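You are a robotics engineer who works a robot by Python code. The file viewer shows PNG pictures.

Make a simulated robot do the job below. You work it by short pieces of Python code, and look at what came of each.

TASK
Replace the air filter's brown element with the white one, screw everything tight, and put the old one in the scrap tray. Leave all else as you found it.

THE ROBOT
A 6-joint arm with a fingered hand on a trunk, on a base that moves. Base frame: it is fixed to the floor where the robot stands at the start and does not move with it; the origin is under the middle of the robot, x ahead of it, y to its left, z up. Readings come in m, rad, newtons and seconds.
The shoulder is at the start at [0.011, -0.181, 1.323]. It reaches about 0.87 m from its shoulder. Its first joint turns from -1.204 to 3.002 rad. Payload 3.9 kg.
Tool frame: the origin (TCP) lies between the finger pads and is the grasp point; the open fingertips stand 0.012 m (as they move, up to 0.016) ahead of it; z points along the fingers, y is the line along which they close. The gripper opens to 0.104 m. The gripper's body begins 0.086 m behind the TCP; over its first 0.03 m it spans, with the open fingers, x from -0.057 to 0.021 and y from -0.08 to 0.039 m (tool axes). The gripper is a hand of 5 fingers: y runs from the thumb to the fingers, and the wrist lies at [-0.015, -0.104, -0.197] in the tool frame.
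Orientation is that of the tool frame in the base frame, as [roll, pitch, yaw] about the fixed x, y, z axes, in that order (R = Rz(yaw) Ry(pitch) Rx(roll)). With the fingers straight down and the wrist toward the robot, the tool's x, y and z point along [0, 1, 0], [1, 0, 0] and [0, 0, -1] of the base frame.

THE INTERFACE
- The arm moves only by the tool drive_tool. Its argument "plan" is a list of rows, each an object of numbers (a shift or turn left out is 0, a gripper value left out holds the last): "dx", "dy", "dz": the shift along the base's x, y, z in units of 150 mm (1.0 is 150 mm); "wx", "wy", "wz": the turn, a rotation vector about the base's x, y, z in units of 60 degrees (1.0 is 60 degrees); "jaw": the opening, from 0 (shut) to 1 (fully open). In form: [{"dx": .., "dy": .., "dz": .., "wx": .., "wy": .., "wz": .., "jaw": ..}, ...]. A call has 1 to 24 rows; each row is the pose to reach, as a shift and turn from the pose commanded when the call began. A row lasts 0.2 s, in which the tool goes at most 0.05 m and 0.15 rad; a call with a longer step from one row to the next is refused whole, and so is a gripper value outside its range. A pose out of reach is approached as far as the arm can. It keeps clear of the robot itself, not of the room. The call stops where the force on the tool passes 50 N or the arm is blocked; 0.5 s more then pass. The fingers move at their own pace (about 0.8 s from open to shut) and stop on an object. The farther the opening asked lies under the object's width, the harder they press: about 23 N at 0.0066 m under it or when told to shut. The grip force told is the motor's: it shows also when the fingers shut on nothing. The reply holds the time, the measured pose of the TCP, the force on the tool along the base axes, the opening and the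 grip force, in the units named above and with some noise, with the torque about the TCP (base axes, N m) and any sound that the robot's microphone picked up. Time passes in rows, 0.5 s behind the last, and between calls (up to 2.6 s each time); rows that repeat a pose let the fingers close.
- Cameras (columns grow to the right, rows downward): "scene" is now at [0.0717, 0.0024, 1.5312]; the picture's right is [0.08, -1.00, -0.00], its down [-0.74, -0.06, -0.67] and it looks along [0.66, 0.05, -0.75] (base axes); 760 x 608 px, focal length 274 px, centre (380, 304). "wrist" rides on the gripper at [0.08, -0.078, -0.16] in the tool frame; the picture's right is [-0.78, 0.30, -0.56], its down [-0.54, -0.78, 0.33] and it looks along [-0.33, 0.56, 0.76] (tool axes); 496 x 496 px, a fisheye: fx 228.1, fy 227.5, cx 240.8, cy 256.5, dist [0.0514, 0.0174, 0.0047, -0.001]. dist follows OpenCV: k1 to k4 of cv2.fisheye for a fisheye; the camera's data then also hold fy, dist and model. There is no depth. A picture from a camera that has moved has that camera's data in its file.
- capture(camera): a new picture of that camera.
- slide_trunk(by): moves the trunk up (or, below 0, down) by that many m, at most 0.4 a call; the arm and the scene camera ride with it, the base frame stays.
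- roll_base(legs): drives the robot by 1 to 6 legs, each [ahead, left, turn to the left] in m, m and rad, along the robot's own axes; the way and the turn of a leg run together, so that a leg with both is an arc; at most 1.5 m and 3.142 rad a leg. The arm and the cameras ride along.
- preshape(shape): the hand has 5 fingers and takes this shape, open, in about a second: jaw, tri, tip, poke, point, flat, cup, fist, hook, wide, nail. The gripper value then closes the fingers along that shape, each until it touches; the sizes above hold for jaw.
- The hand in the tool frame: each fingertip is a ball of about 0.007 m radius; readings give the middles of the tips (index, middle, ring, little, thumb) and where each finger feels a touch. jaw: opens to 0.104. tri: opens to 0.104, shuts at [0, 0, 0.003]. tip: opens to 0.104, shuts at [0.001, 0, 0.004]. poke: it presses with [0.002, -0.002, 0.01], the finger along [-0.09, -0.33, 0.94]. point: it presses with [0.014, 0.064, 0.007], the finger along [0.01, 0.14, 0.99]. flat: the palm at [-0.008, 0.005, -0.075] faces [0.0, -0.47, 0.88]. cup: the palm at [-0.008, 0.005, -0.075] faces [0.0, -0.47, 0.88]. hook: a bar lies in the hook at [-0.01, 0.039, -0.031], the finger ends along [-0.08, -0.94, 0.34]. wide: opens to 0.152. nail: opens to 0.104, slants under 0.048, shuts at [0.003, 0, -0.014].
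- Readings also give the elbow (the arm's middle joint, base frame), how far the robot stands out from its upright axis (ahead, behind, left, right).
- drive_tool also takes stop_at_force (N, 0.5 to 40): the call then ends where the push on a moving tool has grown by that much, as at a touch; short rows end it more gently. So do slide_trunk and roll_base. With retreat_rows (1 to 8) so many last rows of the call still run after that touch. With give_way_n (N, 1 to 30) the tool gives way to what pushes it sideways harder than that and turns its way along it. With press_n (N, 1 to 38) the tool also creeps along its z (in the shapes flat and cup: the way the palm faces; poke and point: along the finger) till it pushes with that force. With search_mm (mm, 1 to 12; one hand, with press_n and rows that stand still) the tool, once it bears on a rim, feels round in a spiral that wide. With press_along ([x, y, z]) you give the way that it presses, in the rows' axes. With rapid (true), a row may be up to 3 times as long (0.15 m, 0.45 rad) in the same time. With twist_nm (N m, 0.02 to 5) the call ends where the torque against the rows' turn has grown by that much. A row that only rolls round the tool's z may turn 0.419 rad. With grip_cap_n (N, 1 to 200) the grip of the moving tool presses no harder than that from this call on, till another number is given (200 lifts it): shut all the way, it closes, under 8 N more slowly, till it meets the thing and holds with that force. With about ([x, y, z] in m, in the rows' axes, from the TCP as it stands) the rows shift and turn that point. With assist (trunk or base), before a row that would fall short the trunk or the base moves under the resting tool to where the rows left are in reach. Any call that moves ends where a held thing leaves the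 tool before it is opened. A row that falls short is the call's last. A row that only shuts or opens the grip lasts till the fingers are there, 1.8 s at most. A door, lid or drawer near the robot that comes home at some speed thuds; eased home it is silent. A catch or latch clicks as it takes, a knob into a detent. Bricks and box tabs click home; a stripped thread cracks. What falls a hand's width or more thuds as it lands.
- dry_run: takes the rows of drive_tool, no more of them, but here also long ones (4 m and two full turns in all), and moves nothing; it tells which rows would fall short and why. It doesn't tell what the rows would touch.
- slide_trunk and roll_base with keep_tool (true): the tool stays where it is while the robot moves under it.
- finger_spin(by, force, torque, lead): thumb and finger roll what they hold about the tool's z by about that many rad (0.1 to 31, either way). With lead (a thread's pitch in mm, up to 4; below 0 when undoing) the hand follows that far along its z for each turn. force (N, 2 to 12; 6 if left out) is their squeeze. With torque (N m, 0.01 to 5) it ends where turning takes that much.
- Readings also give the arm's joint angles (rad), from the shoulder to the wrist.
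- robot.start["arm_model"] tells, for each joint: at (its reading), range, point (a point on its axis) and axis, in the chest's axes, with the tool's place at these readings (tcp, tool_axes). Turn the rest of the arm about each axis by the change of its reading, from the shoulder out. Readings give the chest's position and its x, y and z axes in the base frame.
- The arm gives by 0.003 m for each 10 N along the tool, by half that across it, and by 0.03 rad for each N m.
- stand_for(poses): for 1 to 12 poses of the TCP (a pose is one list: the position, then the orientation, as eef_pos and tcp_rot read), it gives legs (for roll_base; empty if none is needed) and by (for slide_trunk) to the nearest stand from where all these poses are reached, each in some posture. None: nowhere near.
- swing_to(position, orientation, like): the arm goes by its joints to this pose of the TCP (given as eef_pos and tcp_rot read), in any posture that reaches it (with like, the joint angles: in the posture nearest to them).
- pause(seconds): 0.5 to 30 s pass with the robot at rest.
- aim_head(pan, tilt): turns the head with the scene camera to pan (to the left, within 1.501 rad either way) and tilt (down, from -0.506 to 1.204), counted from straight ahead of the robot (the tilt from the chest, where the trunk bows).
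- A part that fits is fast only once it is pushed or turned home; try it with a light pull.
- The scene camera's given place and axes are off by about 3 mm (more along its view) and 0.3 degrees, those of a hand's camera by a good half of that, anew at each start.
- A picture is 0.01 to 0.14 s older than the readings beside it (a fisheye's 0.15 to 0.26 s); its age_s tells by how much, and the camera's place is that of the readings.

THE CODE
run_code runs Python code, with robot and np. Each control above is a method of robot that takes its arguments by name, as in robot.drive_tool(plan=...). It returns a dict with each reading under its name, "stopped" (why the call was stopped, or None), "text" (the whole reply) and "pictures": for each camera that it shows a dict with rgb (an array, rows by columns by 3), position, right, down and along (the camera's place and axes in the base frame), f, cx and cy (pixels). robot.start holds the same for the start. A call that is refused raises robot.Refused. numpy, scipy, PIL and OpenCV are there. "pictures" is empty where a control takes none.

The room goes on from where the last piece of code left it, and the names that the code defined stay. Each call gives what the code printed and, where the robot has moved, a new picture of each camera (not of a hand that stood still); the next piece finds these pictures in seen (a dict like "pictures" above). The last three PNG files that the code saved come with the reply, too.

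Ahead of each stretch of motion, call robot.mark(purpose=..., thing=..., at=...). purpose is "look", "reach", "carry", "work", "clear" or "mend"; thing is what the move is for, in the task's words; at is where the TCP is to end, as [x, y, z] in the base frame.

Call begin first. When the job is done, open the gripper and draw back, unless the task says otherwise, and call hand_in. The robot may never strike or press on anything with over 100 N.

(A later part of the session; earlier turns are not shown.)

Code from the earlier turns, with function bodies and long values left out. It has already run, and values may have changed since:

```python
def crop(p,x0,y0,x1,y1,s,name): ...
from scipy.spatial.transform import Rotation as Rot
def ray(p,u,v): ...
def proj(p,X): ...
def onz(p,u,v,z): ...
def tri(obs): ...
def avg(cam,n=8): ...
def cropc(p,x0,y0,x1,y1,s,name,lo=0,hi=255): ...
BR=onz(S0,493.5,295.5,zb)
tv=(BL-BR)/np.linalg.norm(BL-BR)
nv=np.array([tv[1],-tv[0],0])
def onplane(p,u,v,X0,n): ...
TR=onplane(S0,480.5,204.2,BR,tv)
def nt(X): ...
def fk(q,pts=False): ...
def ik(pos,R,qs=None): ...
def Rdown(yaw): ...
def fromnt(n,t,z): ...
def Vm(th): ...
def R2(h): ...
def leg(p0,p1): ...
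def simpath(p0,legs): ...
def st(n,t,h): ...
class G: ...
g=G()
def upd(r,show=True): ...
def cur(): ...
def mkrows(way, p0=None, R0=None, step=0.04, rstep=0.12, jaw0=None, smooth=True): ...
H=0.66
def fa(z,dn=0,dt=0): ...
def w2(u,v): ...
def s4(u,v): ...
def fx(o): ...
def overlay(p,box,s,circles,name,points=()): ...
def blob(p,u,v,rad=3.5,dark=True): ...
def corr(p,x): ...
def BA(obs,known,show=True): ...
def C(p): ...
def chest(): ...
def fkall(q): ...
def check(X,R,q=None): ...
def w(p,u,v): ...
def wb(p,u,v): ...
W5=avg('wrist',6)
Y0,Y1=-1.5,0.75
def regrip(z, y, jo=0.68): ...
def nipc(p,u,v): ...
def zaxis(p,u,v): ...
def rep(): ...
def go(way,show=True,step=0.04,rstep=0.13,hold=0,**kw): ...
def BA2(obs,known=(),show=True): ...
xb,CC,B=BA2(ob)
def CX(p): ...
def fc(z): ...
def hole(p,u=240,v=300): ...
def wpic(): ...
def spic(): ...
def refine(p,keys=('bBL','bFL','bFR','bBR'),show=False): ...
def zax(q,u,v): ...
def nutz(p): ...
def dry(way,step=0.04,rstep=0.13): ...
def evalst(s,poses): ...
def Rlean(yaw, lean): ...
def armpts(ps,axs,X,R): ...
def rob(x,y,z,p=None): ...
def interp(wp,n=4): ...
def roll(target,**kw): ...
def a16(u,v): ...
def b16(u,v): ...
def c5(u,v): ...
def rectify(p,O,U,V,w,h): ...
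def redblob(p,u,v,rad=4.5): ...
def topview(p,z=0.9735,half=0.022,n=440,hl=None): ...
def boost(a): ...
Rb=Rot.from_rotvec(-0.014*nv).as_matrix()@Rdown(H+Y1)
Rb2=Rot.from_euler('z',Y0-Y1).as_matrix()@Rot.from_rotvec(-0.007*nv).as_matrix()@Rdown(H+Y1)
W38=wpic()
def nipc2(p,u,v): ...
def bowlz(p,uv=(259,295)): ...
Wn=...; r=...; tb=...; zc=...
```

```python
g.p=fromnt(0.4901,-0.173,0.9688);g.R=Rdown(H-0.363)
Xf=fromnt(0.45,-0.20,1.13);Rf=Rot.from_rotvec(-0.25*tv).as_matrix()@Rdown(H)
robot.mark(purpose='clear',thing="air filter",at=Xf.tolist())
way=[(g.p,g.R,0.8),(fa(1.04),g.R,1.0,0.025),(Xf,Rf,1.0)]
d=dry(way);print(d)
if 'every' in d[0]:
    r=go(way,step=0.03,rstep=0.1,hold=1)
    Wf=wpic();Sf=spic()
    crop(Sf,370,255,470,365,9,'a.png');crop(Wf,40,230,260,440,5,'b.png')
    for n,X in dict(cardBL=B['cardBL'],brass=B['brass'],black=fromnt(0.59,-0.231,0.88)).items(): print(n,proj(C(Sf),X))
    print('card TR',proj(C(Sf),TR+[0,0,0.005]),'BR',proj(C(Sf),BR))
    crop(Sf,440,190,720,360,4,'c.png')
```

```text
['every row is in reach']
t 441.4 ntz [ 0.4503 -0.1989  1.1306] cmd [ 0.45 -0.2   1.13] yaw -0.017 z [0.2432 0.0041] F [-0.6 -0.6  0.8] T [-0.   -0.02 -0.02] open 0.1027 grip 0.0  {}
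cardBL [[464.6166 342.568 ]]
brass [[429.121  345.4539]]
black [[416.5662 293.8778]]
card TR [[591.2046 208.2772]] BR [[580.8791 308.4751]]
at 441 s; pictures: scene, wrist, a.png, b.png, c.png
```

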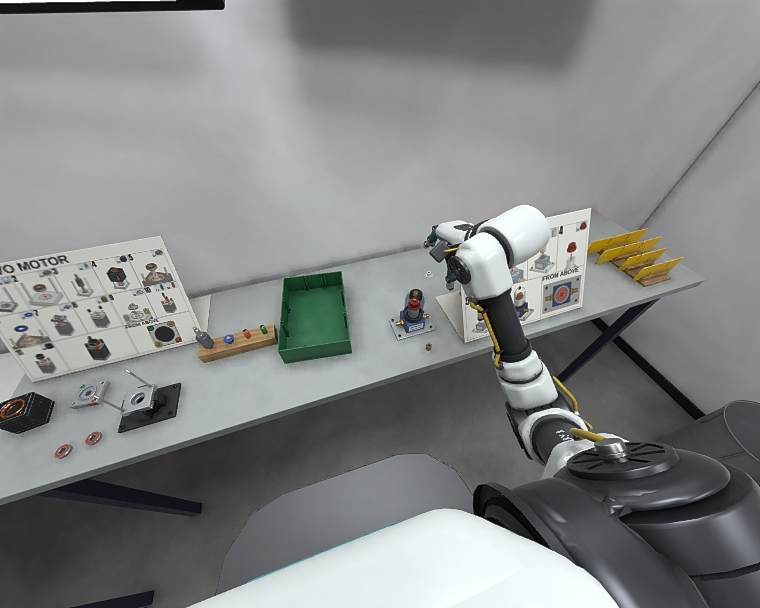

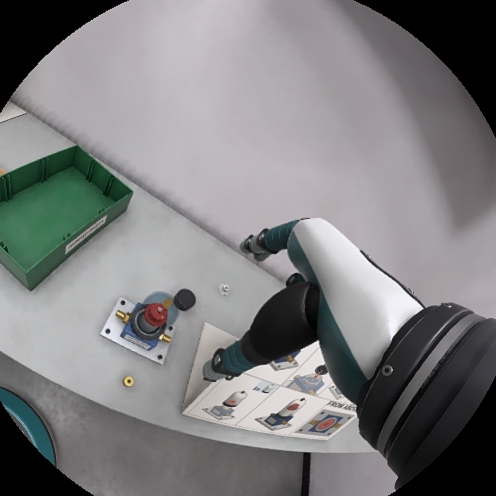

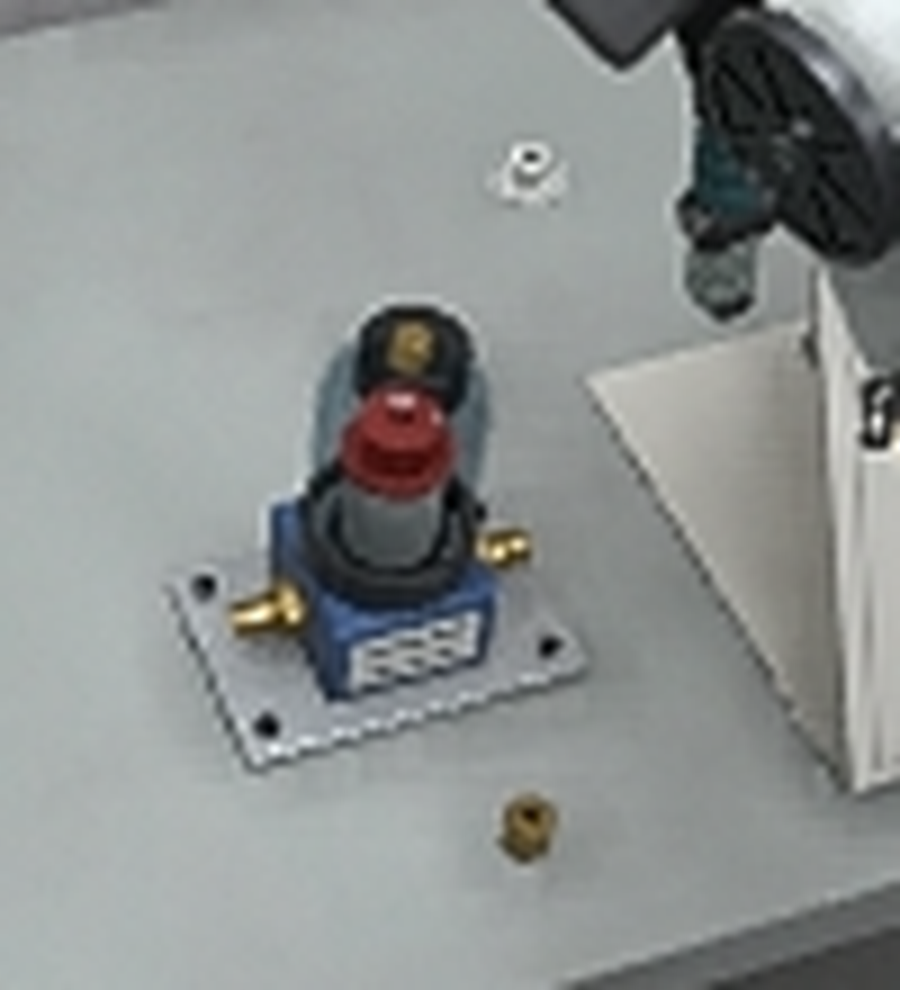

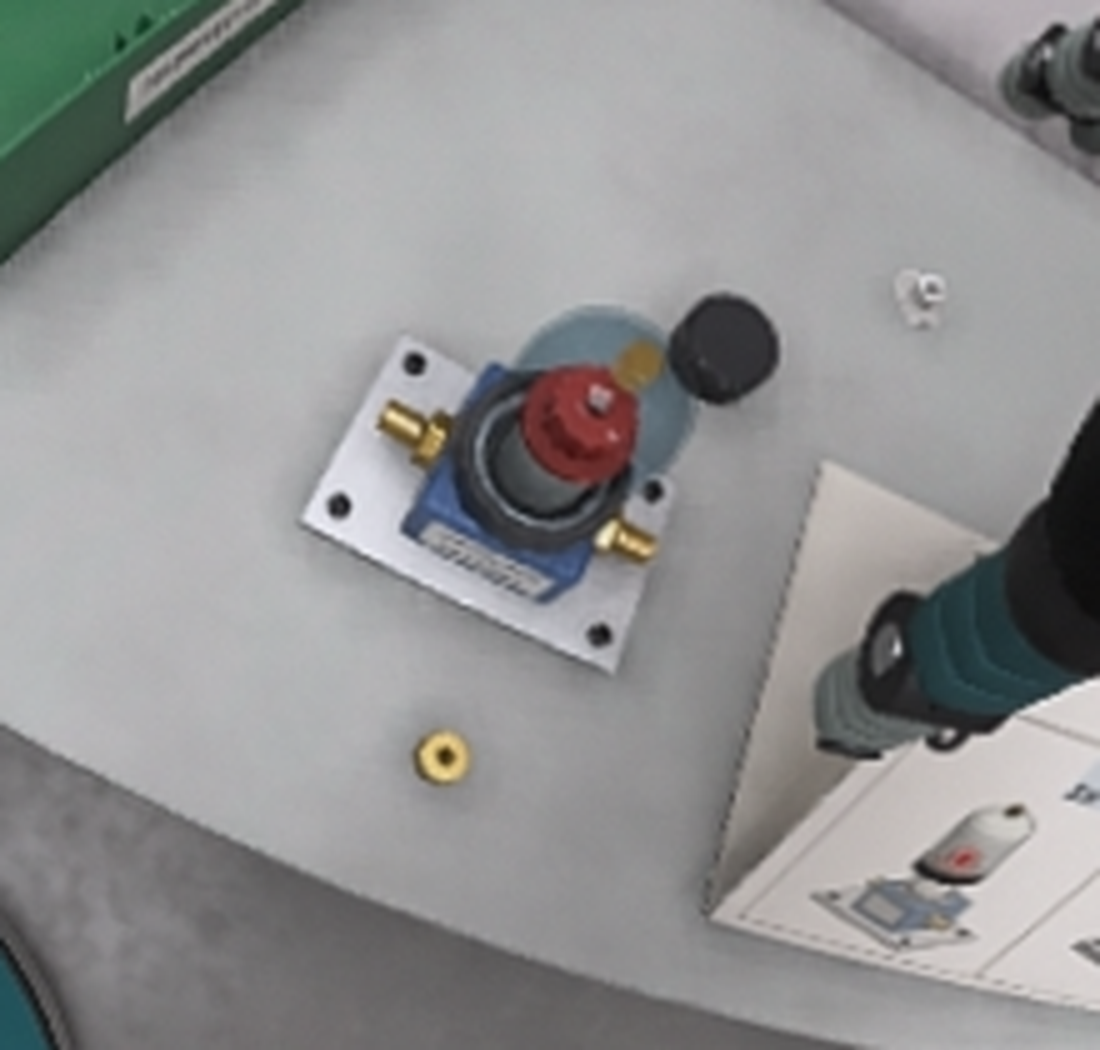

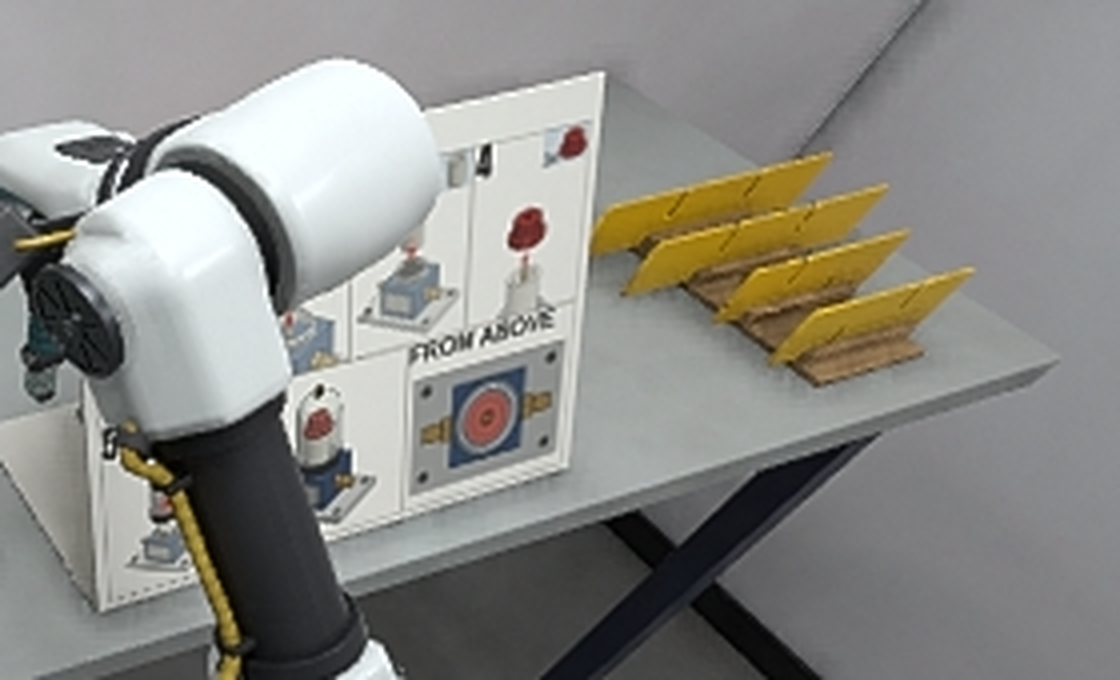

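Request:
hand_in()

```text
Handed in.
```

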